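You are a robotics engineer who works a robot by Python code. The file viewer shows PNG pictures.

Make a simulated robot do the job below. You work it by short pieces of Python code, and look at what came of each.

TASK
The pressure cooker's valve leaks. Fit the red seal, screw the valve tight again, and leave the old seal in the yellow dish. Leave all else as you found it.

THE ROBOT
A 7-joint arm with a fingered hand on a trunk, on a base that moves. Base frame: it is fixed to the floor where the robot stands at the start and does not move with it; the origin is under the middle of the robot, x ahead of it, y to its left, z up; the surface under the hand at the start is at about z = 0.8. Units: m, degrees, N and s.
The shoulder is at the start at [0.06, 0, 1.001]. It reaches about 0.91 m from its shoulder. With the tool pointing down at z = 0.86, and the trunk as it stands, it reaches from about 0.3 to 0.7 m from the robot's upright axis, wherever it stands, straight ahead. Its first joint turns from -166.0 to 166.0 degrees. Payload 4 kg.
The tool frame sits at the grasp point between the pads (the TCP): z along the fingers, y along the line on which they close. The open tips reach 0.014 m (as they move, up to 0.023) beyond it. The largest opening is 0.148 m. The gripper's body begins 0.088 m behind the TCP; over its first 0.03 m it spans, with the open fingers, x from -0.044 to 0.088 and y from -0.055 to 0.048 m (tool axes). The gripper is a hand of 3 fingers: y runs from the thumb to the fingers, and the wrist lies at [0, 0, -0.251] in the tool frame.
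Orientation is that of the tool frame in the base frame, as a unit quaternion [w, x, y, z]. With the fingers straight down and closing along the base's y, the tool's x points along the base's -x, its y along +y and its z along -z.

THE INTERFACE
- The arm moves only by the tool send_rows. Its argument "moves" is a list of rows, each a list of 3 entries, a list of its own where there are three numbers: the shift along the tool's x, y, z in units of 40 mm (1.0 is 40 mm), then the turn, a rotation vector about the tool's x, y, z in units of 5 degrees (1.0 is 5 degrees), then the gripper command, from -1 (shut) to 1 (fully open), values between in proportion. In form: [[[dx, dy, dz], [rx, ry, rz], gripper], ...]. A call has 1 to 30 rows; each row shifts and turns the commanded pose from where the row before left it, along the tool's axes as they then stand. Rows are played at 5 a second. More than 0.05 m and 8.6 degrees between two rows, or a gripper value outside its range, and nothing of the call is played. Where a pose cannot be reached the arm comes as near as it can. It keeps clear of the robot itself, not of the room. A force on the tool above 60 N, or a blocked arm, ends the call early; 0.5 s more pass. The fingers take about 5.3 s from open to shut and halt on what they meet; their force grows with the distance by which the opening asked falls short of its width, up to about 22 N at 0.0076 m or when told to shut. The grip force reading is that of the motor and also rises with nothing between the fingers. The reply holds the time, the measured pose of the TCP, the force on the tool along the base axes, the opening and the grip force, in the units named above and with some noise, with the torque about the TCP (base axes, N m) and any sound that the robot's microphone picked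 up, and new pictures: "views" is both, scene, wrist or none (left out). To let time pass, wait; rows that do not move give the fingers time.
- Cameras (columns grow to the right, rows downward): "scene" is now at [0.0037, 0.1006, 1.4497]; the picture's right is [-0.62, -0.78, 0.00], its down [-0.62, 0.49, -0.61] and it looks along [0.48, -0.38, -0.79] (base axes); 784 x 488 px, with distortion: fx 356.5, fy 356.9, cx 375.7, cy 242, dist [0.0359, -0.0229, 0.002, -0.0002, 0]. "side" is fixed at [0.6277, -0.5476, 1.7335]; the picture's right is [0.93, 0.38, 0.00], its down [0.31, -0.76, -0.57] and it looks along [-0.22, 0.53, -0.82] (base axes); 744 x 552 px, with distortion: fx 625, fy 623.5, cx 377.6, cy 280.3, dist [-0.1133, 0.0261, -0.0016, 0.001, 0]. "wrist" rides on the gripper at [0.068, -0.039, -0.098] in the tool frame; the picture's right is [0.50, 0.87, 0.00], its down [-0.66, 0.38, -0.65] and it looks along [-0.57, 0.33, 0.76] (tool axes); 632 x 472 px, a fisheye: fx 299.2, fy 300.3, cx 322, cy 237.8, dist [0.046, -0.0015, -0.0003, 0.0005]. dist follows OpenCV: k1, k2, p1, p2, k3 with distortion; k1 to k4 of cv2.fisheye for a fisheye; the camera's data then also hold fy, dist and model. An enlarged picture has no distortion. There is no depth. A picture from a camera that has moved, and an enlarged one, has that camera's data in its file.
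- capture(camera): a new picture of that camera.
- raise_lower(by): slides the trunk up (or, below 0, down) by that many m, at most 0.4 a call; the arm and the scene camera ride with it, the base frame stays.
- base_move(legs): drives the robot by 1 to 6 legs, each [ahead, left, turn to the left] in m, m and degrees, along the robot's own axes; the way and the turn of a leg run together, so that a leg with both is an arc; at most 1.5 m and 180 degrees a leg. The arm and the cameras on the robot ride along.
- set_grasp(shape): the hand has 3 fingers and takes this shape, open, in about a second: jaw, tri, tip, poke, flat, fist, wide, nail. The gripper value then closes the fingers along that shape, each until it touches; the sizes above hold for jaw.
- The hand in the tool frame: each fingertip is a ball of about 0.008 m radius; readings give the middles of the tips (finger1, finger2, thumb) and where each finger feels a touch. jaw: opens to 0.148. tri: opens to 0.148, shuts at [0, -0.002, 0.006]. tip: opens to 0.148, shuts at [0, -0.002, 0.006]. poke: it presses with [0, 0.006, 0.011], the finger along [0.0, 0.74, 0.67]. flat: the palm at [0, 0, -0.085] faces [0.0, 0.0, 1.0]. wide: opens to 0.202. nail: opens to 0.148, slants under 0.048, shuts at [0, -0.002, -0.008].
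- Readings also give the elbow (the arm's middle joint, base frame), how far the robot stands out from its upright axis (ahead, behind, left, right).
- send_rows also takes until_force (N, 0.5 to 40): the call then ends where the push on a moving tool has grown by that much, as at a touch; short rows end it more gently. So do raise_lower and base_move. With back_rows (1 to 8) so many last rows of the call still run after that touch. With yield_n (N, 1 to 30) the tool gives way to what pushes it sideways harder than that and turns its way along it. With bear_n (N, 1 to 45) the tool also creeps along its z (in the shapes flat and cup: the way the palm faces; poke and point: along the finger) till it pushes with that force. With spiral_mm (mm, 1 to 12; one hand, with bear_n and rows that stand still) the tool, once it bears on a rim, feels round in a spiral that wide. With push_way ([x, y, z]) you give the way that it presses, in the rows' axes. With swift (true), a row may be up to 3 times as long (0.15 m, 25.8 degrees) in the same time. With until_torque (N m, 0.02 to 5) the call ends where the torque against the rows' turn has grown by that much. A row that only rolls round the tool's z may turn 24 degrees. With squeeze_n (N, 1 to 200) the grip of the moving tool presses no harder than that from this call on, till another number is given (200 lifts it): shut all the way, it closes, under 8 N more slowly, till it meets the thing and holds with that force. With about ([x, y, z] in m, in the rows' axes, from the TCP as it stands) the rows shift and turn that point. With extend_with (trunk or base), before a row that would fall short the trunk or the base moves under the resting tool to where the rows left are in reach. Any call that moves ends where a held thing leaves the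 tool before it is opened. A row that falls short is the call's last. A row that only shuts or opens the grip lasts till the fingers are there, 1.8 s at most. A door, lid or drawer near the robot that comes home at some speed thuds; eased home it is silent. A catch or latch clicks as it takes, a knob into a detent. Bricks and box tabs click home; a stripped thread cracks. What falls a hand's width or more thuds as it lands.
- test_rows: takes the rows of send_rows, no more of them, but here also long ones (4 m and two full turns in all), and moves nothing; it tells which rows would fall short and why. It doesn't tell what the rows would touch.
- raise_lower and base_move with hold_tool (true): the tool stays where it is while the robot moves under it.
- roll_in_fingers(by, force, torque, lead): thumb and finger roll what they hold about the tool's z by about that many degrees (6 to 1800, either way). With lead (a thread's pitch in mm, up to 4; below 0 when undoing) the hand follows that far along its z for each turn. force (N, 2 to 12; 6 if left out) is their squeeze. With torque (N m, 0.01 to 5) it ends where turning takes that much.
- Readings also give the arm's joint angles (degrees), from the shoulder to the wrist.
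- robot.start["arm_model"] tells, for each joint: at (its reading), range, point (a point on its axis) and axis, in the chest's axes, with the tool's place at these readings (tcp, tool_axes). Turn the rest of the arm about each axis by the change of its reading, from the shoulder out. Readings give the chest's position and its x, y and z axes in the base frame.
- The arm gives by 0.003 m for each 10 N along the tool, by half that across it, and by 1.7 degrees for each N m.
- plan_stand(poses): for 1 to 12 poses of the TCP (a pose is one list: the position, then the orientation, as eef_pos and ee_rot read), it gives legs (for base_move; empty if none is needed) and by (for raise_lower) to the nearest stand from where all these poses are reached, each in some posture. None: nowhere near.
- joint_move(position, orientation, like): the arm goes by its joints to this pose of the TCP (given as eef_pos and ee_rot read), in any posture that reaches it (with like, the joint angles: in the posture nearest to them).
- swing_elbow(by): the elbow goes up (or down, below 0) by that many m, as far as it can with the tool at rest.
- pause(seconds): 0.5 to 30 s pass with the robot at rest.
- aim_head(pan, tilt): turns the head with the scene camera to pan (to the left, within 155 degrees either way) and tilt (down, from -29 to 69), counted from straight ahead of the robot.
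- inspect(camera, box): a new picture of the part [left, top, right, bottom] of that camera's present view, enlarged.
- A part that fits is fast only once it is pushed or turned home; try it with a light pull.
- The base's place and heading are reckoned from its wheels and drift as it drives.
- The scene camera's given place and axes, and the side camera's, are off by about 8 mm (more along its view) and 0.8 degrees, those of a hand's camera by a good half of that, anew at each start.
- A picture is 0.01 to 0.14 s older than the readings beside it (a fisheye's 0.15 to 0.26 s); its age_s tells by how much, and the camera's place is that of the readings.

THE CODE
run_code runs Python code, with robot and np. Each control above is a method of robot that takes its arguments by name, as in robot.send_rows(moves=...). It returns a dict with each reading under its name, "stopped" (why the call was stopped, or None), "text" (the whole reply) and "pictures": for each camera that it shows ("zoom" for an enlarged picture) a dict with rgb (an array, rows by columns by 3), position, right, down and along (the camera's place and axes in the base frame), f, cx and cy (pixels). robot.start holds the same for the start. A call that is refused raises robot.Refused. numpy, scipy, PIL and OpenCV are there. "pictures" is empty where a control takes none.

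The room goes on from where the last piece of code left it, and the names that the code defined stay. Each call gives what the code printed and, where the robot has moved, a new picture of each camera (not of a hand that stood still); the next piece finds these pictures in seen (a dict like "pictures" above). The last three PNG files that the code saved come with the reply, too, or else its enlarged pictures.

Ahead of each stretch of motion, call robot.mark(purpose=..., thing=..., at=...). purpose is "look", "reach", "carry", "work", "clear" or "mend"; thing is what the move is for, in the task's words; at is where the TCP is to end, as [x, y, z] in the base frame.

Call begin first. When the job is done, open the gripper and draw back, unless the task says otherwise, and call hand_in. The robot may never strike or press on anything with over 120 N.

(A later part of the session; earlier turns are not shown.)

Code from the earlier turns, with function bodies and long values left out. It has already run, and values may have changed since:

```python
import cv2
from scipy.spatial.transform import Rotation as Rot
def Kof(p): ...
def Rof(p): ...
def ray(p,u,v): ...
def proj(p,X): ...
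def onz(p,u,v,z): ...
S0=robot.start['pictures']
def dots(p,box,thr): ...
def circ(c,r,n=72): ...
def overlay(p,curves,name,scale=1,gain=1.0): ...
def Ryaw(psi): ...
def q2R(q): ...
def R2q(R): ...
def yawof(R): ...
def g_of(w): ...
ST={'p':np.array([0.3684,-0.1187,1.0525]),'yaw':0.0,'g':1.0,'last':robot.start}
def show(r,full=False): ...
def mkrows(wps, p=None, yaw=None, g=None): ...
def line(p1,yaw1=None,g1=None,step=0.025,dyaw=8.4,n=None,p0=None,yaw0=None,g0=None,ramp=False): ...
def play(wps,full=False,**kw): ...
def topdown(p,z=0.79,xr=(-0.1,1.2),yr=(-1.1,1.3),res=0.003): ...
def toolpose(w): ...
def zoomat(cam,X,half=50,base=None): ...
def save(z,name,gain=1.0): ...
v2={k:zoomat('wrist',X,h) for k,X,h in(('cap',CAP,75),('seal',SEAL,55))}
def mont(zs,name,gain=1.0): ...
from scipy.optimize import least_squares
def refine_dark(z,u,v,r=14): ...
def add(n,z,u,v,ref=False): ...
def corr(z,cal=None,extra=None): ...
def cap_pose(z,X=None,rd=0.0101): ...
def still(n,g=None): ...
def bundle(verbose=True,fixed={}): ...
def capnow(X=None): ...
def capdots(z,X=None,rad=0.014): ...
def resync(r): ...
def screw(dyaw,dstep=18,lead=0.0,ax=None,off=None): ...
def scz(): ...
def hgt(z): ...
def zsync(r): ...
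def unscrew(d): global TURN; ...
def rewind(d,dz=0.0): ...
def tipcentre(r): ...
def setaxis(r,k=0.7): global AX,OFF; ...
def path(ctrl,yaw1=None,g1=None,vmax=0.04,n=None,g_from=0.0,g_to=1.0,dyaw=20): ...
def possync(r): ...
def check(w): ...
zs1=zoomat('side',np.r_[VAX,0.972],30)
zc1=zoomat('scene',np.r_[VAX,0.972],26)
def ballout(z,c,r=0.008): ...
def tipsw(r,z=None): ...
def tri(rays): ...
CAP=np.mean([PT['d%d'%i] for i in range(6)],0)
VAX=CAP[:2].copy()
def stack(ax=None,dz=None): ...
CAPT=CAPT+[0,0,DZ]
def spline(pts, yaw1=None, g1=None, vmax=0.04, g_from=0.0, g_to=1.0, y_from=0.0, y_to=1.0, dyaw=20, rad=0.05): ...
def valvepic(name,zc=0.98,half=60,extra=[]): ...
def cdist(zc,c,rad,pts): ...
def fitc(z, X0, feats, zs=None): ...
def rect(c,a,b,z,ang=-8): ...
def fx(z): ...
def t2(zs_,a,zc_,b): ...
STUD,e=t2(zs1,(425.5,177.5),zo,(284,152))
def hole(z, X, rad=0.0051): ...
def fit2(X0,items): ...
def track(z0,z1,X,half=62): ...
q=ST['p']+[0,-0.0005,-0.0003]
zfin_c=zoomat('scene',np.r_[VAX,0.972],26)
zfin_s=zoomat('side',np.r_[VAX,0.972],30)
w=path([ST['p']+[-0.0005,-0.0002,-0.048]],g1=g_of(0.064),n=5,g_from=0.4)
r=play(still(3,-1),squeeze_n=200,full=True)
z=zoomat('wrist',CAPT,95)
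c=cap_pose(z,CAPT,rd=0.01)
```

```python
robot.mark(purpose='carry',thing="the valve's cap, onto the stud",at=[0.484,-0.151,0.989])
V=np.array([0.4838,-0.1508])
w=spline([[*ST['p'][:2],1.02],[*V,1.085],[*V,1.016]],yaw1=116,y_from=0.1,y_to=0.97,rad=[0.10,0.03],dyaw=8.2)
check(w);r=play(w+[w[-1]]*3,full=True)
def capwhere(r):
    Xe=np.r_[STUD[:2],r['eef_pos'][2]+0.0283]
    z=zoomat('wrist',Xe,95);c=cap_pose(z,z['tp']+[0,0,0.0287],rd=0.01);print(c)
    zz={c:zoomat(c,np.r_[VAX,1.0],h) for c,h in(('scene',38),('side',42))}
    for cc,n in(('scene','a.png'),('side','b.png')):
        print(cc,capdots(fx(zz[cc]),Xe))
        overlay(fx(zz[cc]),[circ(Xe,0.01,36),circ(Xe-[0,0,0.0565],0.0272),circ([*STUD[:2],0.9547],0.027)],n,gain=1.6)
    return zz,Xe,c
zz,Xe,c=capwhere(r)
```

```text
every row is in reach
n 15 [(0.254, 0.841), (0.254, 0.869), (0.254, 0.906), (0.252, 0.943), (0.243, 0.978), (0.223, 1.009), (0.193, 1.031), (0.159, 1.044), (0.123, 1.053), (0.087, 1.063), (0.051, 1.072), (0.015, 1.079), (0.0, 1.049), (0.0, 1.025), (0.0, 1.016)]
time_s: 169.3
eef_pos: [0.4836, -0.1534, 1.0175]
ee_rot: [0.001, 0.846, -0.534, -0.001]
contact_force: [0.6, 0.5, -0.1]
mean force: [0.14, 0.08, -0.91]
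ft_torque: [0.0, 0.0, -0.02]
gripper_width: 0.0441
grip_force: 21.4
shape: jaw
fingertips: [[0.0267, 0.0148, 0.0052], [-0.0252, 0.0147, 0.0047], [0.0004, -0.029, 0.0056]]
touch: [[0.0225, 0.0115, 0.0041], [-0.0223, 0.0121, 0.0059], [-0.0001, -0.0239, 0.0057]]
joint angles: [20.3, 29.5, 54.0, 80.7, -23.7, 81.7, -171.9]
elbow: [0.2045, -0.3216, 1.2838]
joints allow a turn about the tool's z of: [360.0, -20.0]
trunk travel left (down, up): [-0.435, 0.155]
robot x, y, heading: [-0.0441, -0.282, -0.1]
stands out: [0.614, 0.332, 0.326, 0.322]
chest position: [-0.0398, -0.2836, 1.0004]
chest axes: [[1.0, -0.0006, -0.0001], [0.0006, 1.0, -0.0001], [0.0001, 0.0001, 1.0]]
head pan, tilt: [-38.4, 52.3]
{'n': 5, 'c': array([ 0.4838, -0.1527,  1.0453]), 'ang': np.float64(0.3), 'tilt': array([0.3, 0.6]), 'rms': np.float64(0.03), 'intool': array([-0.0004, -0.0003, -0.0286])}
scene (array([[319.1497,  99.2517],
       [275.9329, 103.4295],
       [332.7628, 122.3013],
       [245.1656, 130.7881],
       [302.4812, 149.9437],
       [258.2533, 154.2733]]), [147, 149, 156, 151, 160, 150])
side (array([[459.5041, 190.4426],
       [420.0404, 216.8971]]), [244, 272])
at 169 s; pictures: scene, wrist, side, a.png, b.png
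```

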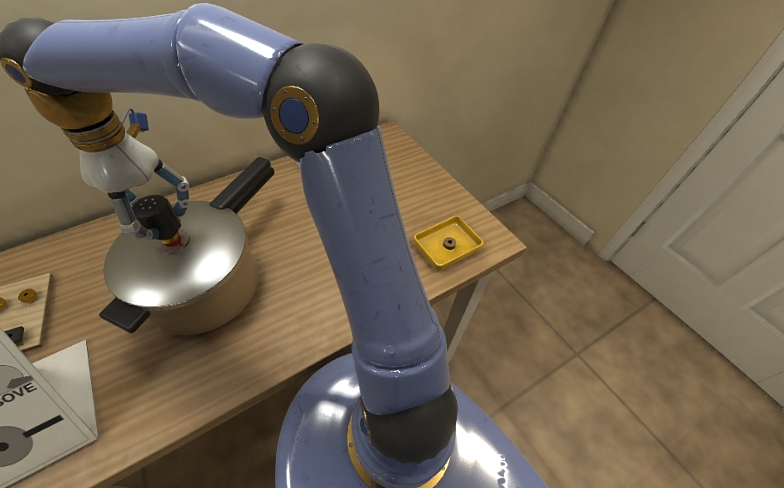

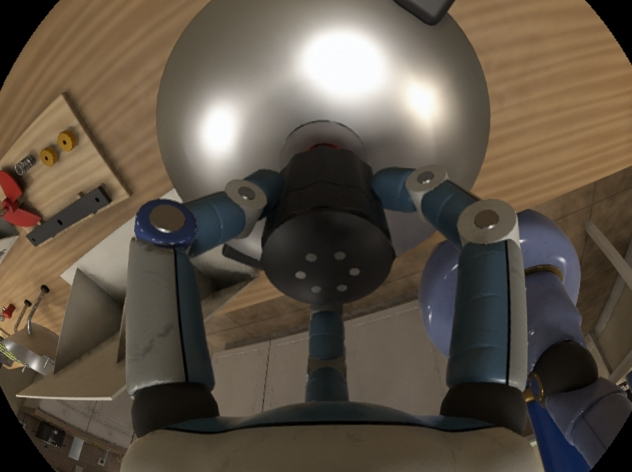

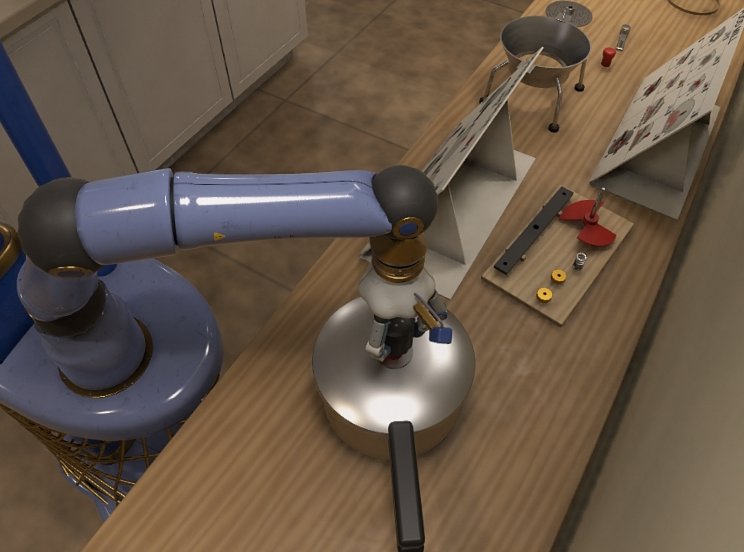

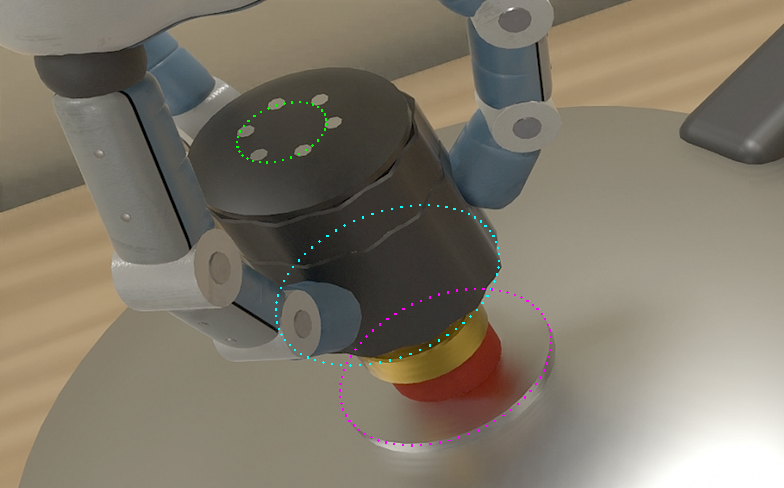

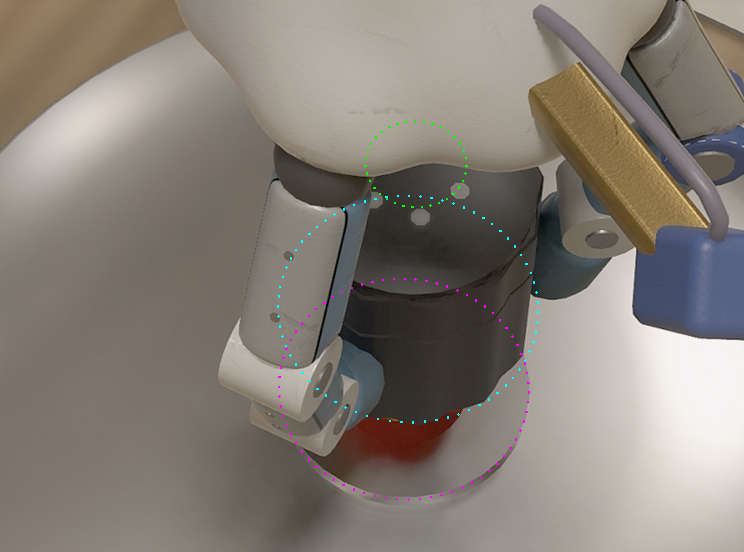

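```python
def capfit(zz,Xe):
    data=[]
    for cc in zz:
        zc_=fx(zz[cc]);d,a=capdots(zc_,Xe)
        if len(d):
            a=np.array(a);d=d[(a>0.75*np.median(a))&(a<1.4*np.median(a))];data.append((zc_,d))
    zc_,d=max(data,key=lambda t:len(t[1]));P=np.array([onz(zc_,*q,Xe[2]) for q in d]);c=P.mean(0) if len(d)==6 else Xe
    b=np.angle(np.exp(6j*np.arctan2(P[:,1]-c[1],P[:,0]-c[0])).mean())/6;k=np.arange(6)
    def res(x):
        L=np.stack([.01*np.cos(k*np.pi/3+x[3]),.01*np.sin(k*np.pi/3+x[3]),0*k],1)@Rot.from_rotvec([x[4],x[5],0]).as_matrix().T+x[:3];o=[]
        for zc_,d in data:
            uv=proj(zc_,L)
            for q in d: o+=list(uv[np.argmin(((uv-q)**2).sum(1))]-q)
        return np.array(o+[(x[2]-Xe[2])/0.01])
    s=least_squares(res,np.r_[c,b,0,0],x_scale=0.001)
    print('   capfit',[len(d) for _,d in data],s.x[:3],'ang',np.degrees(s.x[3]).round(1),'tilt',np.degrees(s.x[4:]).round(1),'rms',np.sqrt(np.mean(s.fun**2)).round(2));return s.x
x0=capfit({'scene':v2['scap'],'side':v2['sidecap']},CAP)
x=capfit(zz,Xe);print('shift',x0[:3]-x[:3])
```

```text
capfit [6, 6] [ 0.4836 -0.1504  1.0114] ang -3.1 tilt [-0.2  0. ] rms 0.11
   capfit [6, 2] [ 0.4841 -0.1527  1.0461] ang -0.2 tilt [0.6 1.3] rms 0.67
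shift [-0.0005  0.0023 -0.0348]
at 169 s; pictures: none, as the robot has not moved
```

```python
w=path([ST['p']+[-0.0002,0.0019,-0.013]],n=4)
r=play(w+[w[-1]]*2,until_force=4)
zz,Xe,c=capwhere(r);x=capfit(zz,Xe);print('shift',x0[:3]-x[:3])
```

```text
t 170.7 p [0.4822, -0.1501, 1.0036] yaw 115.9 z [-0.0017  0.0011] F [0.6, 0.0, -1.4] T [-0.01, -0.01, -0.01] w 0.0441 gf 21.7 j7 -171.8 stop None
{'n': 5, 'c': array([ 0.4846, -0.1509,  1.0331]), 'ang': np.float64(0.6), 'tilt': array([0.2, 0.7]), 'rms': np.float64(0.03), 'intool': array([-0.0004, -0.0006, -0.0285])}
scene (array([[337.84  , 142.44  ],
       [295.2397, 146.8151],
       [351.3377, 165.3377],
       [265.4276, 174.1448],
       [322.    , 193.    ],
       [278.7347, 197.415 ]]), [150, 146, 154, 145, 155, 147])
side (array([[461.6329, 219.4388],
       [422.8989, 245.809 ]]), [237, 267])
   capfit [6, 2] [ 0.4843 -0.1507  1.032 ] ang 0.1 tilt [0.6 1.3] rms 0.59
shift [-0.0007  0.0003 -0.0207]
at 171 s; pictures: scene, wrist, side, a.png, b.png
```

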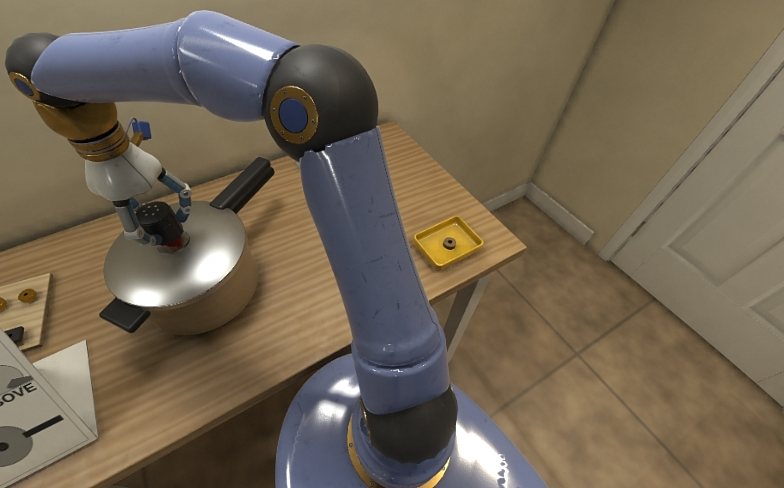

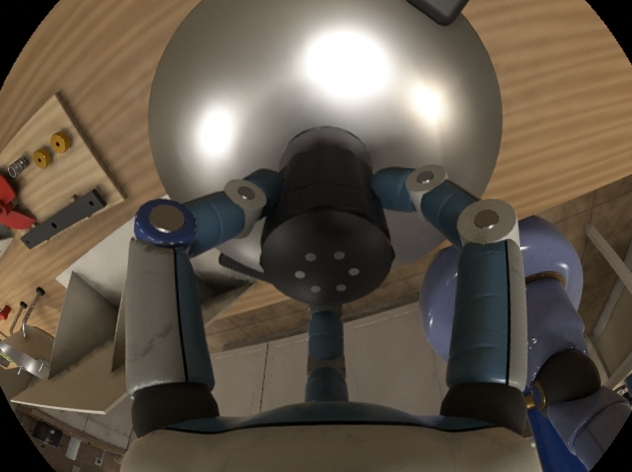

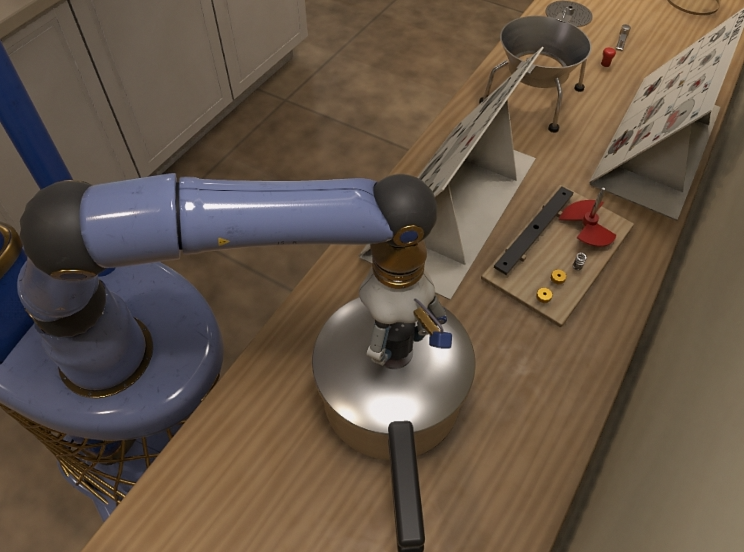

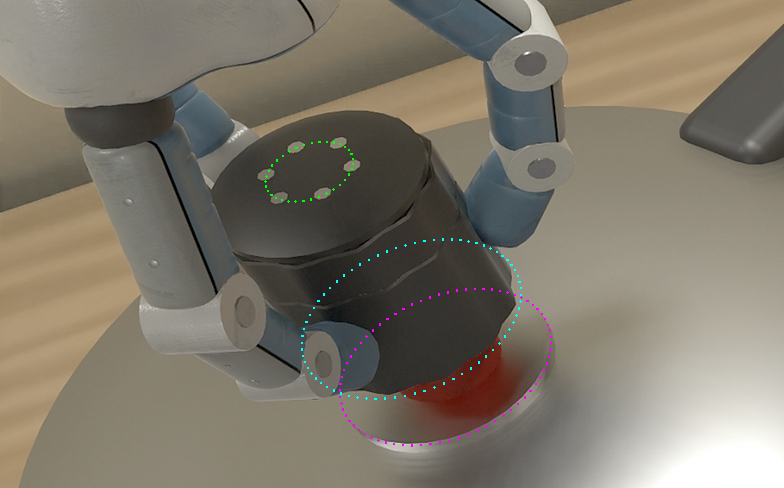

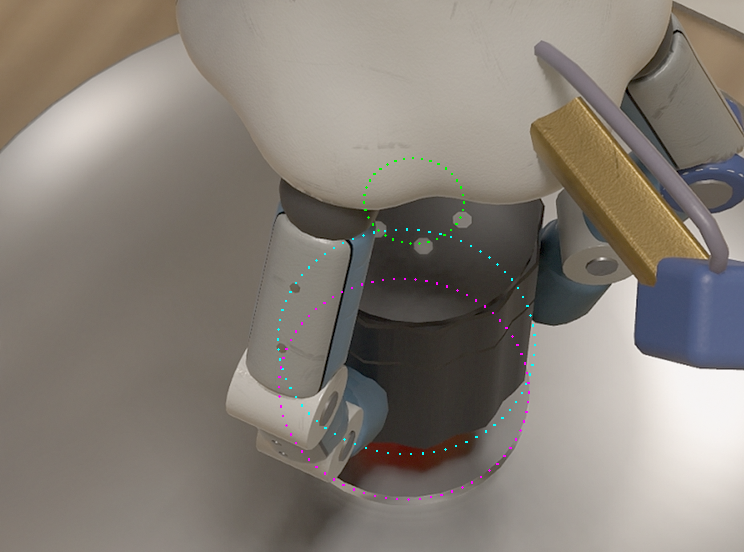

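```python
p1=ST['p']+[-0.0003,0.0,-0.0015]
w=line(p1,n=1)+line(p1+[0,0,-0.018],p0=p1,n=12)
r=play(w,until_force=4,full=True)
ST['yaw']=116.0;ST['p'][:2]=p1[:2]
zz,Xe,c=capwhere(r);x=capfit(zz,Xe);print('shift',x0[:3]-x[:3])
```

```text
time_s: 173.7
eef_pos: [0.4827, -0.1501, 0.9882]
ee_rot: [-0.001, 0.848, -0.531, 0.0]
contact_force: [-0.3, -1.1, 0.9]
ft_torque: [-0.05, -0.06, -0.01]
gripper_width: 0.0443
grip_force: 22.5
shape: jaw
fingertips: [[0.0267, 0.0148, 0.0052], [-0.0249, 0.0139, 0.0053], [0.0004, -0.029, 0.0056]]
touch: [[0.0226, 0.0107, 0.0054], [-0.0221, 0.0111, 0.0051], [-0.0002, -0.0237, 0.0059]]
joint angles: [20.3, 30.5, 53.4, 84.8, -24.7, 77.1, -171.2]
elbow: [0.2096, -0.3238, 1.278]
joints allow a turn about the tool's z of: [360.0, -30.0]
trunk travel left (down, up): [-0.435, 0.155]
robot x, y, heading: [-0.0441, -0.282, -0.1]
stands out: [0.614, 0.332, 0.326, 0.322]
chest position: [-0.0399, -0.2838, 1.0004]
chest axes: [[1.0, -0.0005, 0.0], [0.0005, 1.0, 0.0001], [0.0, -0.0001, 1.0]]
head pan, tilt: [-38.4, 52.3]
stopped in row 12: the force on the tool changed by as much as was asked; the commanded pose now lies on the row's line, as far along as the tool got
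{'n': 5, 'c': array([ 0.4826, -0.1495,  1.0172]), 'ang': np.float64(0.9), 'tilt': array([-0.1, -0.1]), 'rms': np.float64(0.04), 'intool': array([-0.0006, -0.0005, -0.0285])}
scene (array([[371.0479, 183.8219],
       [329.3427, 188.3357],
       [385.02  , 206.7933],
       [300.6761, 215.9014],
       [356.9412, 234.6797],
       [314.3662, 239.3451]]), [146, 143, 150, 142, 153, 142])
side (array([[457.5   , 255.    ],
       [419.4196, 281.1176]]), [226, 255])
   capfit [6, 2] [ 0.4839 -0.1505  1.0173] ang 0.5 tilt [0.2 0.6] rms 0.52
shift [-0.0002  0.0001 -0.0059]
at 174 s; pictures: scene, wrist, side, a.png, b.png
```

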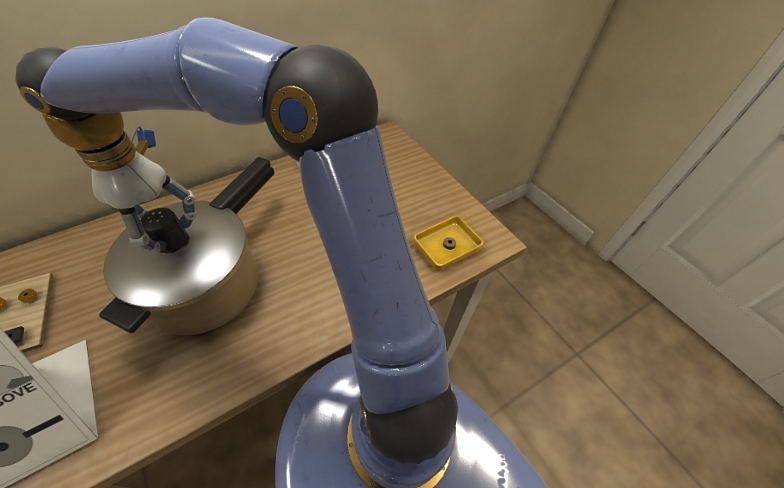

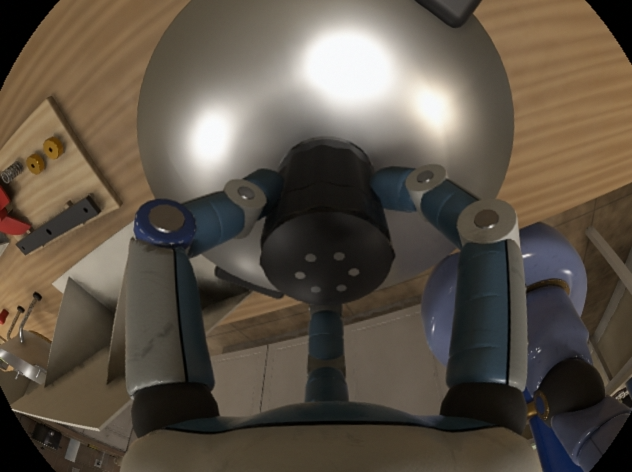

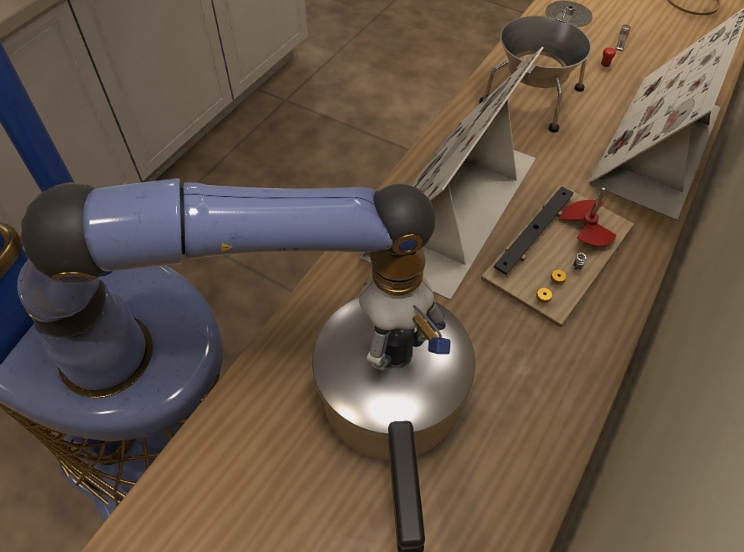

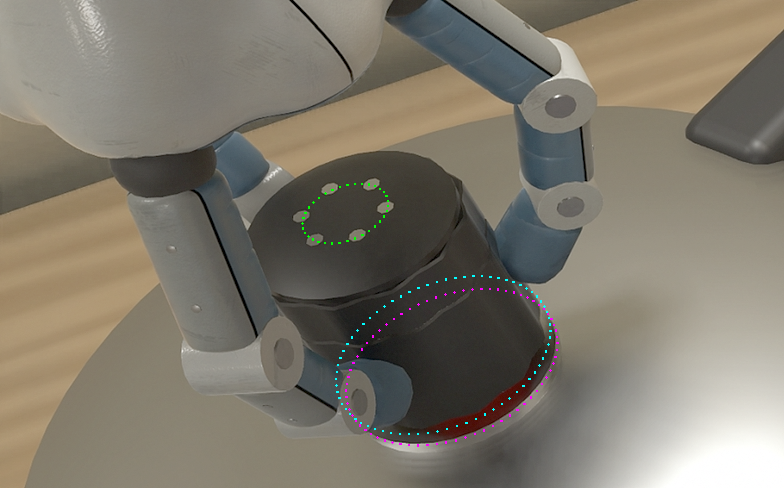

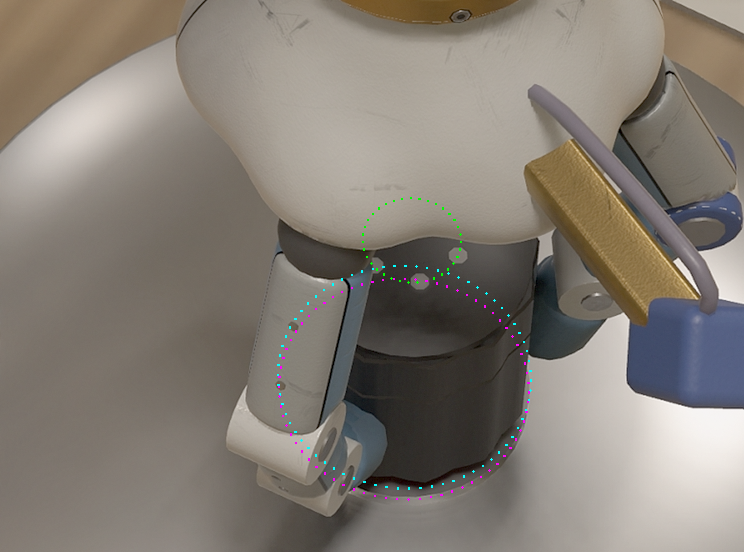

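```python
robot.mark(purpose='work',thing="the valve's cap: screw it tight",at=[0.484,-0.151,0.983])
OFF=np.zeros(3);AX=ST['p'][:2].copy();TIN=0.
def screwin(d,dstep=18,tq=0.25,bear=4):
    global TIN
    y0=ST['yaw'];pxy=ST['p'][:2].copy()
    r=play(screw(-d,dstep),bear_n=bear,until_torque=tq)
    if r['stopped']:
        y=yawof(q2R(r['ee_rot']));y+=360*np.round((-68-r['joint angles'][6]*1.06-y)/360);ST['yaw']=y;ST['p'][:2]=(np.r_[AX,0]-Ryaw(y)@OFF)[:2]
    zsync(r);TIN+=y0-ST['yaw']
    print('   total in',TIN,[l for l in r['text'].split('\n') if 'sound' in l or 'allow' in l or 'heard' in l])
    return r
r=screwin(170,15)
if not r['stopped']: r=screwin(180)
print(r['text'])
zz,Xe,c=capwhere(r);x=capfit(zz,Xe);print('shift',x0[:3]-x[:3])
```

```text
t 176.6 p [0.483, -0.1497, 0.9881] yaw -54.4 z [0. 0.] F [3.0, -1.5, 2.1] T [-0.04, 0.04, 0.06] w 0.0446 gf 22.1 j7 -13.7 stop None
   total in 170.0 ["joints allow a turn about the tool's z of: [200.0, -200.0]"]
t 179.0 p [0.4826, -0.1508, 0.9861] yaw 125.7 z [ 0.0036 -0.0018] F [-0.9, -3.0, 1.2] T [0.0, -0.04, 0.06] w 0.0447 gf 21.8 j7 156.2 stop None
   total in 350.0 ["joints allow a turn about the tool's z of: [20.0, -360.0]"]
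time_s: 179.0
eef_pos: [0.4826, -0.1508, 0.9861]
ee_rot: [0.0, 0.89, -0.456, 0.002]
contact_force: [-0.9, -3.0, 1.2]
ft_torque: [0.0, -0.04, 0.06]
gripper_width: 0.0447
grip_force: 21.8
shape: jaw
fingertips: [[0.0275, 0.0141, 0.0053], [-0.0244, 0.0143, 0.0047], [-0.0001, -0.0298, 0.0061]]
touch: [[0.0236, 0.0101, 0.0056], [-0.0218, 0.0114, 0.005], [0.0005, -0.0254, 0.0054]]
joint angles: [-26.0, 22.3, -13.4, 85.3, 5.3, 72.8, 156.2]
elbow: [0.1688, -0.2205, 1.3003]
joints allow a turn about the tool's z of: [20.0, -360.0]
trunk travel left (down, up): [-0.435, 0.155]
robot x, y, heading: [-0.0442, -0.282, -0.1]
stands out: [0.622, 0.333, 0.326, 0.322]
chest position: [-0.0401, -0.2839, 1.0005]
chest axes: [[1.0, -0.0004, 0.0001], [0.0004, 1.0, 0.0003], [-0.0001, -0.0003, 1.0]]
head pan, tilt: [-38.4, 52.3]
{'n': 6, 'c': array([ 0.4841, -0.1498,  1.0163]), 'ang': np.float64(11.0), 'tilt': array([-0. , -0.1]), 'rms': np.float64(0.02), 'intool': array([-0.0007, -0.0011, -0.0286])}
scene (array([[366.4648, 185.8732],
       [323.911 , 195.5616],
       [387.1959, 205.1892],
       [301.483 , 224.7279],
       [365.5   , 234.5   ],
       [322.5033, 244.3775]]), [142, 146, 148, 147, 146, 151])
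side (array([[459.6533, 250.4533],
       [428.0551, 282.2244]]), [225, 254])
   capfit [6, 2] [ 0.4839 -0.1504  1.016 ] ang 10.7 tilt [-0.   0.8] rms 0.63
shift [-0.0002 -0.     -0.0047]
at 179 s; pictures: scene, wrist, side, a.png, b.png
```

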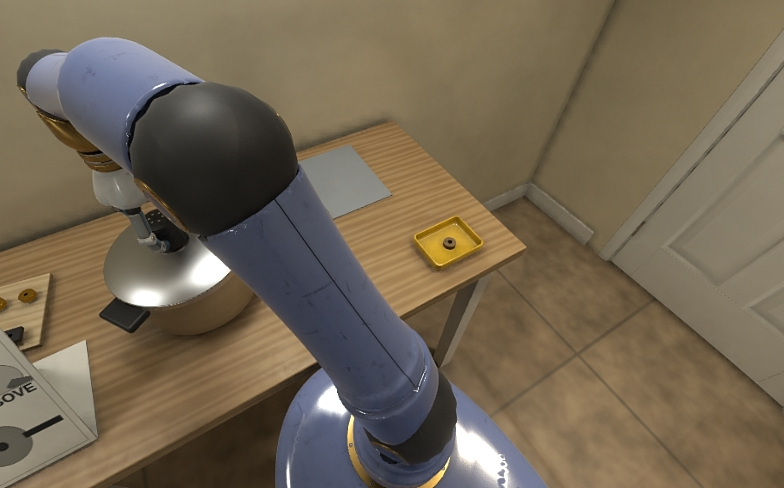

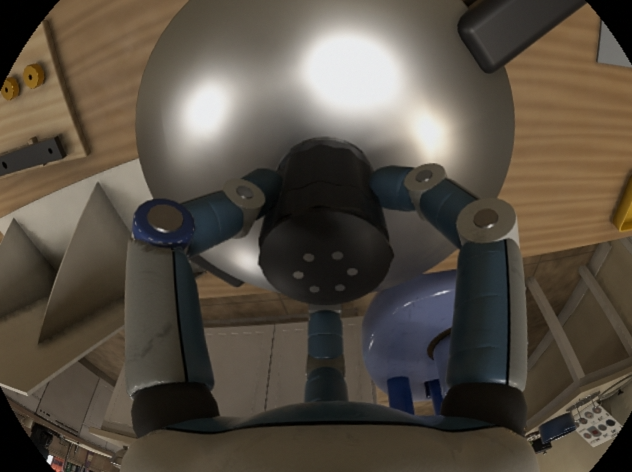

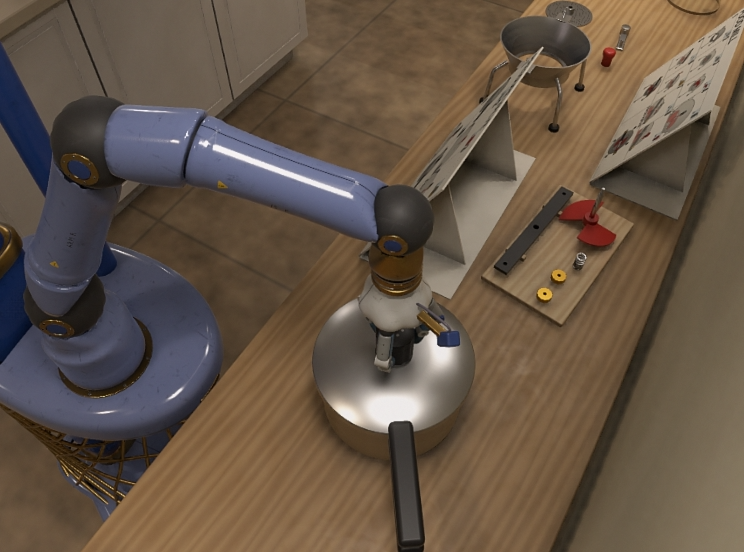

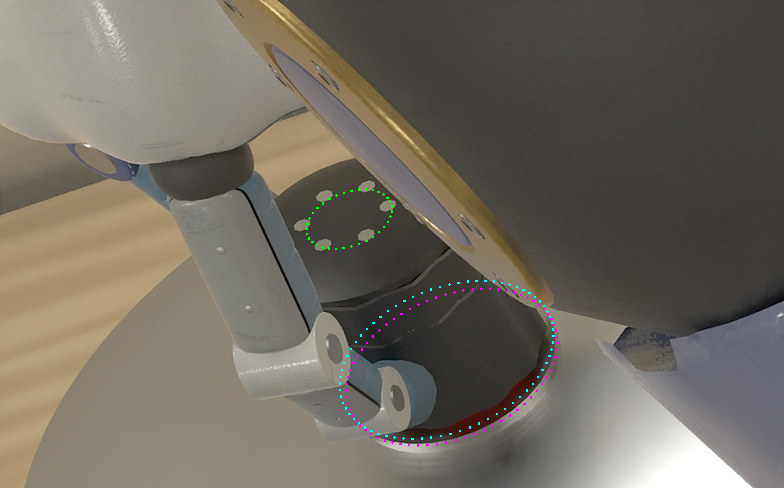

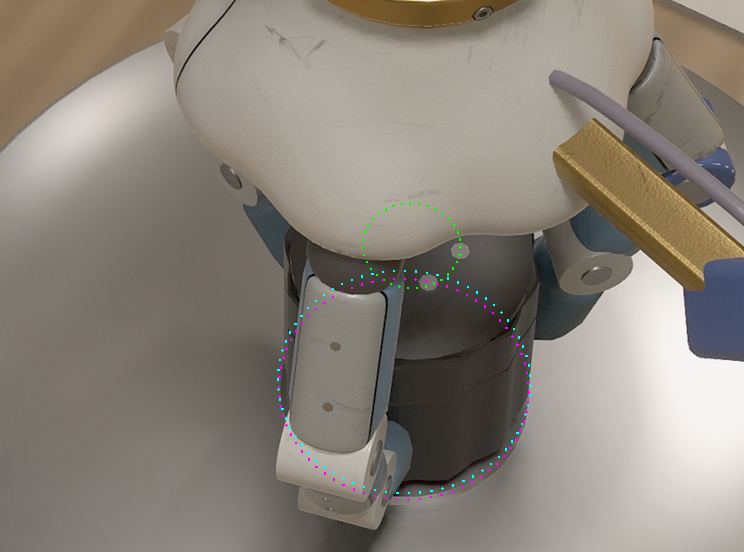

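```python
def intool(dz=0.0287):
    w=robot.capture(camera='wrist')['pictures']['wrist'];tp,tR=toolpose(w);X=tp+[0,0,dz]
    z=zoomat('wrist',X,95,base=w);c=cap_pose(z,X,rd=0.01);print('   ',c);return c
def regrip(yaw=116):
    global AX,OFF
    r=play(still(1,g_of(0.066)))
    possync(r)
    w=line(np.r_[0.4833,-0.1506,ST['p'][2]],yaw,dyaw=23)
    r=play(w+[w[-1]])
    assert not r['stopped']
    c=intool()
    d=np.zeros(3)
    if c['n']>=5 and c['rms']<0.3:
        e=c['intool']+[0.0005,0.0006,0];e[2]=0
        if 0.0007<np.linalg.norm(e)<0.004: d=Ryaw(ST['yaw'])@e*0.8
    r=play([(ST['p']+d,ST['yaw'],g_of(0.06)),(ST['p']+d,ST['yaw'],-1)])
    if r['grip_force']<19: r=play(still(2,-1))
    c=intool();OFF=np.zeros(3)
    if c['n']>=5 and c['rms']<0.3: OFF=np.r_[c['intool'][:2]+[0.0005,0.0006],0]
    AX=(ST['p']+Ryaw(ST['yaw'])@OFF)[:2];print('   off',OFF)
    return r
for k in range(2):
    regrip()
    r=screwin(350,20)
    zz,Xe,c=capwhere(r);x=capfit(zz,Xe);print('above tight',x[2]-x0[2])
    if r['stopped']: break
```

```text
t 180.7 p [0.4827, -0.1506, 0.9858] yaw 126.1 z [0.0027 0.0009] F [-0.4, 0.1, -0.4] T [0.03, -0.02, -0.02] w 0.0656 gf 0.1 j7 156.0 stop None
t 184.2 p [0.4818, -0.1484, 0.986] yaw 116.0 z [-0.0011 -0.0017] F [0.0, -0.1, -0.4] T [0.0, -0.05, 0.01] w 0.066 gf 0.1 j7 -172.3 stop None
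    {'n': 6, 'c': array([ 0.4848, -0.1499,  1.0148]), 'ang': np.float64(20.7), 'tilt': array([-0.1, -0.2]), 'rms': np.float64(0.05), 'intool': array([ 0.0005, -0.0004, -0.0305])}
t 185.9 p [0.482, -0.1489, 0.9848] yaw 115.5 z [-0.0028 -0.0006] F [-0.3, 1.3, 1.0] T [0.0, -0.07, -0.04] w 0.0427 gf 22.4 j7 -172.1 stop None
    {'n': 5, 'c': array([ 0.4839, -0.1506,  1.0149]), 'ang': np.float64(11.2), 'tilt': array([-0.1, -0.2]), 'rms': np.float64(0.05), 'intool': array([ 0.0005, -0.0002, -0.031 ])}
   off [0.001  0.0004 0.    ]
t 190.0 p [0.4818, -0.1483, 0.9813] yaw 125.7 z [0.0054 0.0017] F [0.5, 4.2, 3.3] T [-0.04, -0.03, 0.1] w 0.0432 gf 22.3 j7 155.5 stop None
   total in 700.0 ["joints allow a turn about the tool's z of: [20.0, -360.0]"]
{'n': 6, 'c': array([ 0.484 , -0.1508,  1.0143]), 'ang': np.float64(23.3), 'tilt': array([-0. , -0.1]), 'rms': np.float64(0.03), 'intool': array([ 0.0011,  0.0002, -0.032 ])}
scene (array([[314.7   , 202.04  ],
       [300.7707, 231.6879],
       [365.2593, 233.3704],
       [329.0385, 246.3141]]), [150, 157, 27, 156])
side (array([[437.5789, 281.4372]]), [247])
   capfit [3, 1] [ 0.482  -0.1524  1.0113] ang -6.4 tilt [23.3 -9.8] rms 8.83
above tight -1.4808348014039296e-05
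t 191.6 p [0.4818, -0.1483, 0.981] yaw 126.0 z [0.0054 0.0017] F [0.0, -0.1, 0.6] T [0.0, 0.01, -0.01] w 0.0666 gf 0.1 j7 155.4 stop None
t 195.3 p [0.4844, -0.1526, 0.9817] yaw 116.0 z [-0.0028 -0.0006] F [-0.2, 0.3, -1.2] T [0.01, 0.03, -0.02] w 0.0667 gf 0.0 j7 -172.8 stop None
    {'n': 4, 'c': array([ 0.4766, -0.1477,  1.0058]), 'ang': np.float64(-7.4), 'tilt': array([ 3.3, -2. ]), 'rms': np.float64(13.9), 'intool': array([-0.0084,  0.0062, -0.0238])}
t 196.7 p [0.4855, -0.1528, 0.981] yaw 115.7 z [-0.0028 -0.0006] F [0.3, 0.7, 1.0] T [0.05, 0.02, -0.02] w 0.0492 gf 22.3 j7 -172.6 stop None
    {'n': 4, 'c': array([ 0.4758, -0.1466,  1.0045]), 'ang': np.float64(-9.5), 'tilt': array([ 3.1, -2.1]), 'rms': np.float64(13.77), 'intool': array([-0.0088,  0.0061, -0.0241])}
   off [0. 0. 0.]
t 200.8 p [0.4845, -0.1544, 0.9793] yaw 125.7 z [-0.0018  0.0009] F [3.2, -1.4, 3.0] T [0.05, 0.05, 0.01] w 0.0497 gf 21.6 j7 154.5 stop None
   total in 1050.0 ["joints allow a turn about the tool's z of: [20.0, -360.0]"]
{'n': 3, 'c': array([ 0.4915, -0.1531,  1.0166]), 'ang': np.float64(-25.8), 'tilt': array([-13.7, -26. ]), 'rms': np.float64(0.0), 'intool': array([ 0.0036, -0.0051, -0.0371])}
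scene (array([[341.5, 251. ]]), [170])
side (array([[423.0588, 246.5294]]), [34])
   capfit [1, 1] [ 0.4826 -0.1546  1.0076] ang -47.1 tilt [ 3.7 58.9] rms 0.29
above tight -0.003759144446643603
at 201 s; pictures: scene, wrist, side, a.png, b.png
```

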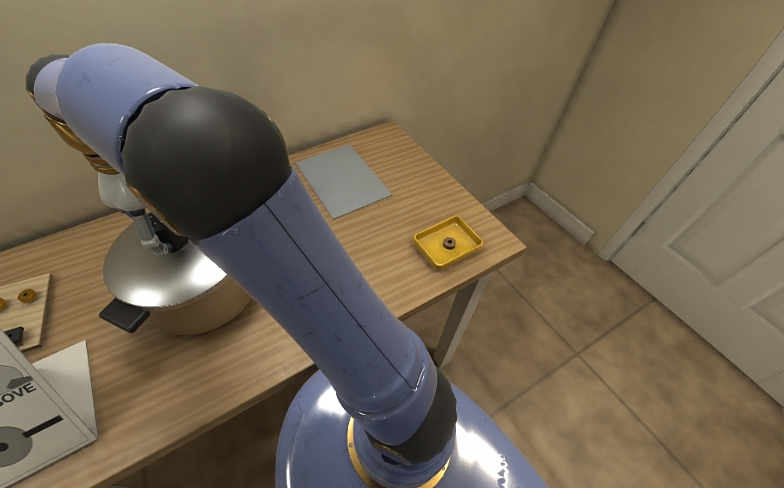

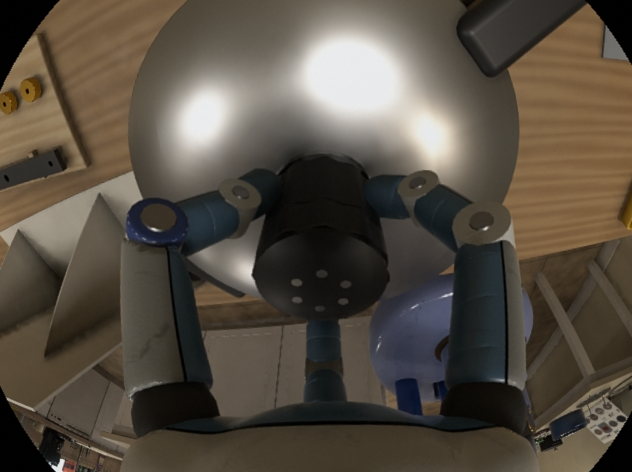

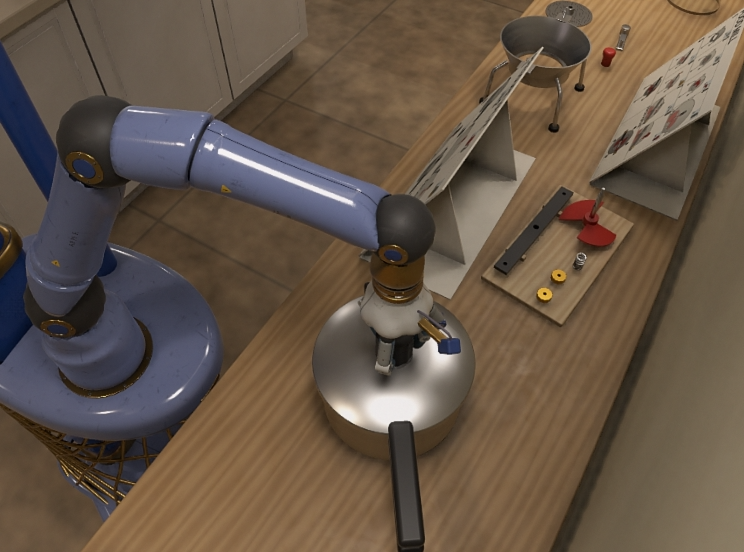

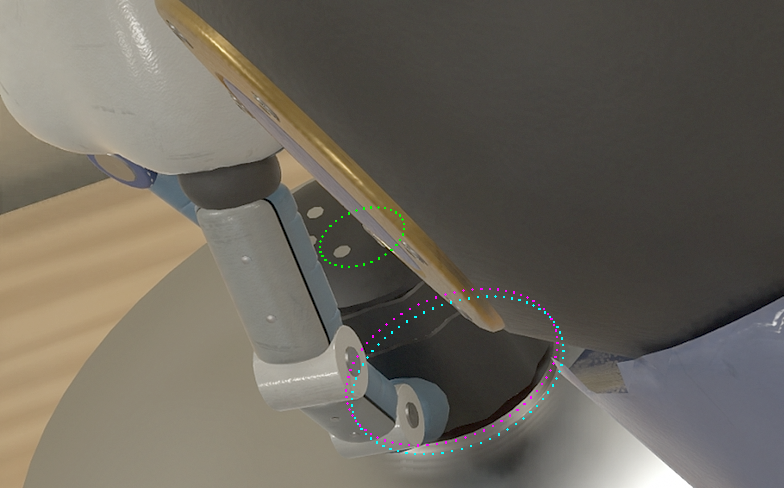

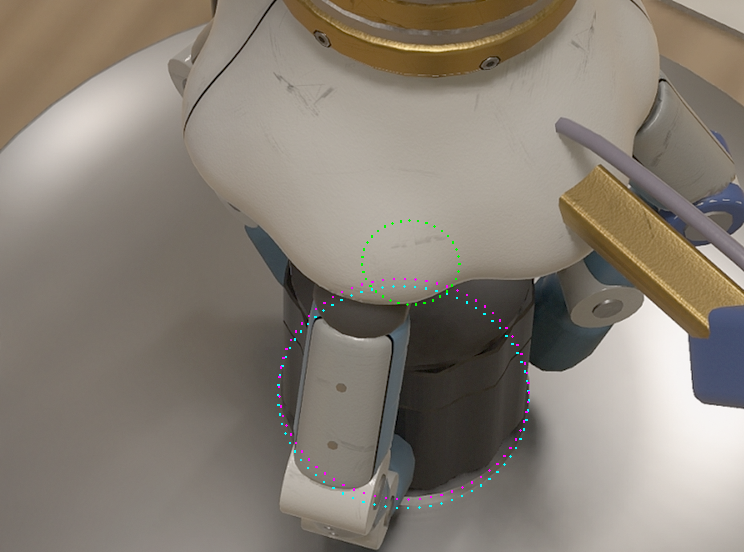

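```python
def Xexp(): return np.r_[x0[:2],x0[2]+max(0,0.0059-0.00125*TIN/360)]
def intool():
    X=Xexp();z=zoomat('wrist',X,95);c=cap_pose(z,X,rd=0.01)
    if c['n']<6 and c['n']>=4 and c['rms']<0.3: c=cap_pose(z,c['c'],rd=0.01)
    print('   ',c);return c
def capheight():
    X=Xexp();zz={c:zoomat(c,np.r_[VAX,0.99],h) for c,h in(('scene',38),('side',42))}
    for cc,n in(('scene','a.png'),('side','b.png')): overlay(fx(zz[cc]),[circ(x0[:3],0.01,36),circ([*STUD[:2],0.9547],0.027)],n,gain=1.6)
    x=capfit(zz,X);print('   above tight',round(x[2]-x0[2],5),'expected',round(X[2]-x0[2],5));return x
c=intool();x=capheight();print(ST)
```

```text
{'n': 6, 'c': array([ 0.4831, -0.149 ,  1.0142]), 'ang': np.float64(-26.7), 'tilt': array([-0.3,  0.2]), 'rms': np.float64(0.07), 'intool': array([-0.0046, -0.0007, -0.0346])}
   capfit [2] [ 0.4841 -0.1499  1.0136] ang -26.5 tilt [-0. -0.] rms 0.0
   above tight 0.00225 expected 0.00225
{'p': array([ 0.4833, -0.1506,  0.9784]), 'yaw': -234.0, 'g': -1, 'last': {'stopped': None, 'text': "time_s: 200.8\neef_pos: [0.4845, -0.1544, 0.9793]\nee_rot: [0.0, 0.89, -0.456, -0.001]\ncontact_force: [3.2, -1.4, 3.0]\nft_torque: [0.05, 0.05, 0.01]\ngripper_width: 0.0497\ngrip_force: 21.6\nshape: jaw\nfingertips: [[0.0223, 0.0125, 0.0035], [-0.0288, 0.0139, 0.0048], [0.0003, -0.0307, 0.0049]]\ntouch: [[0.0166, 0.0114, 0.0043], [-0.0239, 0.0123, 0.0049], [-0.0023, -0.0263, 0.0043]]\njoint angles: [-27.8, 23.4, -16.6, 85.5, 7.1, 72.1, 154.5]\nelbow: [0.1722, -0.2165, 1.2946]\njoints allow a turn about the tool's z of: [20.0, -360.0]\ntrunk travel left (down, up): [-0.435, 0.155]\nrobot x, y, heading: [-0.0442, -0.2821, -0.1]\nstands out: [0.625, 0.333, 0.326, 0.322]\nchest position: [-0.0401, -0.2847, 0.9998]\nchest axes: [[1.0, -0.0008, -0.0001], [0.0008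, 1.0, 0.0002], [0.0001, -0.0002, 1.0]]\nhead pan, tilt: [-38.4, 52.3]", 'time_s': 200.8, 'eef_pos': [0.4845, -0.1544, 0.9793], 'ee_rot': [0.0, 0.89, -0.456, -0.001], 'contact_force': [3.2, -1.4, 3.0], 'ft_torque': [0.05, 0.05, 0.01], 'gripper_width': 0.0497, 'grip_force': 21.6, 'shape': 'jaw', 'fingertips': [[0.0223, 0.0125, 0.0035], [-0.0288, 0.0139, 0.0048], [0.0003, -0.0307, 0.0049]], 'touch': [[0.0166, 0.0114, 0.0043], [-0.0239, 0.0123, 0.0049], [-0.0023, -0.0263, 0.0043]], 'joint angles': [-27.8, 23.4, -16.6, 85.5, 7.1, 72.1, 154.5], 'elbow': [0.1722, -0.2165, 1.2946], "joints allow a turn about the tool's z of": [20.0, -360.0], 'trunk travel left (down, up)': [-0.435, 0.155], 'robot x, y, heading': [-0.0442, -0.2821, -0.1], 'stands out': [0.625, 0.333, 0.326, 0.322], 'chest position': [-0.0401, -0.2847, 0.9998], 'chest axes': [[1.0, -0.0008, -0.0001], [0.0008, 1.0, 0.0002], [0.0001, -0.0002, 1.0]], 'head pan, tilt': [-38.4, 52.3], 'pictures': {}}}
at 201 s; pictures: a.png, b.png
```

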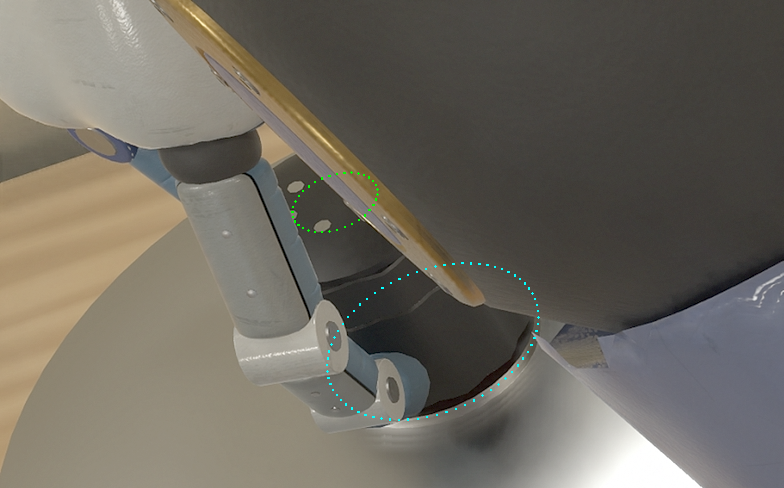

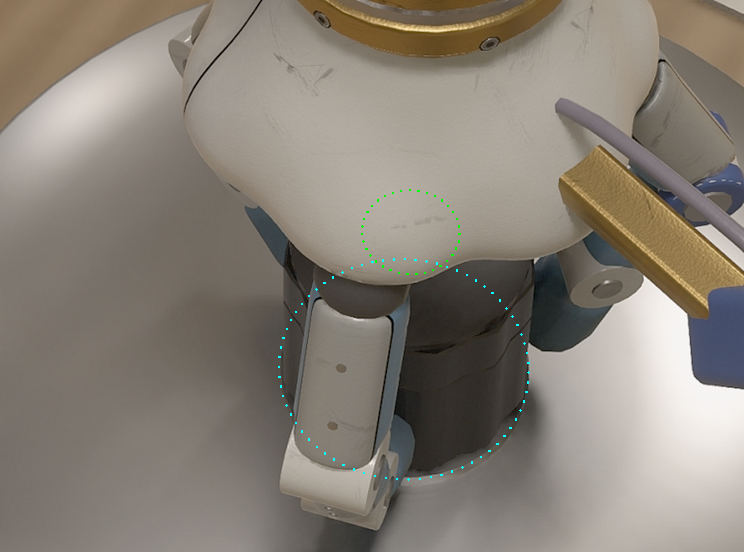

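```python
def cooker_shift():
    s=robot.capture(camera='side')['pictures']['side']['rgb'].astype(np.float32).mean(2);s0=S0['side']['rgb'].astype(np.float32).mean(2);out=[]
    for (x0_,y0_,x1_,y1_) in((385,505,440,548),(380,415,430,465)):
        T=s0[y0_:y1_,x0_:x1_];m=cv2.matchTemplate(s[y0_-4:y1_+4,x0_-14:x1_+14],T,cv2.TM_CCOEFF_NORMED);j,i=np.unravel_index(m.argmax(),m.shape);out.append((int(i-14),int(j-4),round(float(m.max()),2)))
    print('   cooker shift px',out)
cooker_shift()
BIAS=np.array([0.0005,0.0006,0.029])
def regrip(yaw=116):
    global AX,OFF
    r=play(still(1,g_of(0.068)))
    c=intool();assert c['n']>=5 and c['rms']<0.3
    d=Ryaw(ST['yaw'])@(c['intool']+BIAS);assert np.linalg.norm(d)<0.01
    w=line(ST['p']+d,yaw,dyaw=23)
    r=play(w+[w[-1]]);assert not r['stopped']
    c=intool();assert c['n']>=5 and c['rms']<0.3
    e=c['intool']+BIAS;e[2]=0;d=np.zeros(3)
    if 0.0008<np.linalg.norm(e)<0.005: d=Ryaw(ST['yaw'])@e*0.8
    r=play([(ST['p']+d,ST['yaw'],g_of(0.06)),(ST['p']+d,ST['yaw'],-1)])
    if r['grip_force']<19: r=play(still(2,-1))
    c=intool();assert c['n']>=5 and c['rms']<0.3
    OFF=np.r_[(c['intool']+BIAS)[:2],0]
    AX=(ST['p']+Ryaw(ST['yaw'])@OFF)[:2];print('   off',OFF)
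    return r
regrip();x=capheight()
r=screwin(350,20);c=intool();cooker_shift()
```

```text
cooker shift px [(0, 0, 1.0), (0, 0, 1.0)]
t 202.4 p [0.4839, -0.1536, 0.9781] yaw 125.6 z [-0.0045  0.    ] F [-0.6, 0.7, 0.5] T [0.02, -0.01, 0.01] w 0.0671 gf 0.1 j7 154.6 stop None
    {'n': 6, 'c': array([ 0.4826, -0.1504,  1.0138]), 'ang': np.float64(-26.8), 'tilt': array([-0.2, -0. ]), 'rms': np.float64(0.05), 'intool': array([-0.004, -0.   , -0.035])}
t 206.3 p [0.4819, -0.1503, 0.9832] yaw 116.2 z [-0.0028 -0.0006] F [0.2, 0.1, 0.0] T [-0.01, 0.05, 0.01] w 0.068 gf 0.0 j7 -173.0 stop None
    {'n': 6, 'c': array([ 0.4845, -0.1482,  1.0156]), 'ang': np.float64(-26.9), 'tilt': array([-0.3,  0.2]), 'rms': np.float64(0.14), 'intool': array([-0.0004, -0.0015, -0.0307])}
t 207.6 p [0.483, -0.1506, 0.9826] yaw 116.0 z [ 0.0017 -0.0011] F [1.1, -1.6, -0.2] T [-0.01, -0.01, -0.06] w 0.0499 gf 22.1 j7 -172.9 stop None
    {'n': 6, 'c': array([ 0.4833, -0.1502,  1.015 ]), 'ang': np.float64(-26.7), 'tilt': array([-0.1, -0. ]), 'rms': np.float64(0.14), 'intool': array([-0.0012, -0.0006, -0.0307])}
   off [-0.0007  0.      0.    ]
   capfit [6, 2] [ 0.4838 -0.1503  1.0133] ang -27.1 tilt [0.6 0.3] rms 0.63
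   above tight 0.00196 expected 0.00225
t 211.7 p [0.4843, -0.15, 0.9821] yaw 125.9 z [-0.0045  0.    ] F [2.5, -2.4, 3.7] T [0.0, 0.02, 0.02] w 0.0499 gf 22.4 j7 154.8 stop None
   total in 1400.0 ["joints allow a turn about the tool's z of: [20.0, -360.0]"]
    {'n': 6, 'c': array([ 0.4829, -0.1507,  1.0112]), 'ang': np.float64(-16.7), 'tilt': array([-0.2, -0.1]), 'rms': np.float64(0.03), 'intool': array([-0.0014,  0.0001, -0.0308])}
   cooker shift px [(0, 0, 1.0), (0, 0, 1.0)]
at 212 s; pictures: scene, wrist, side, a.png, b.png
```

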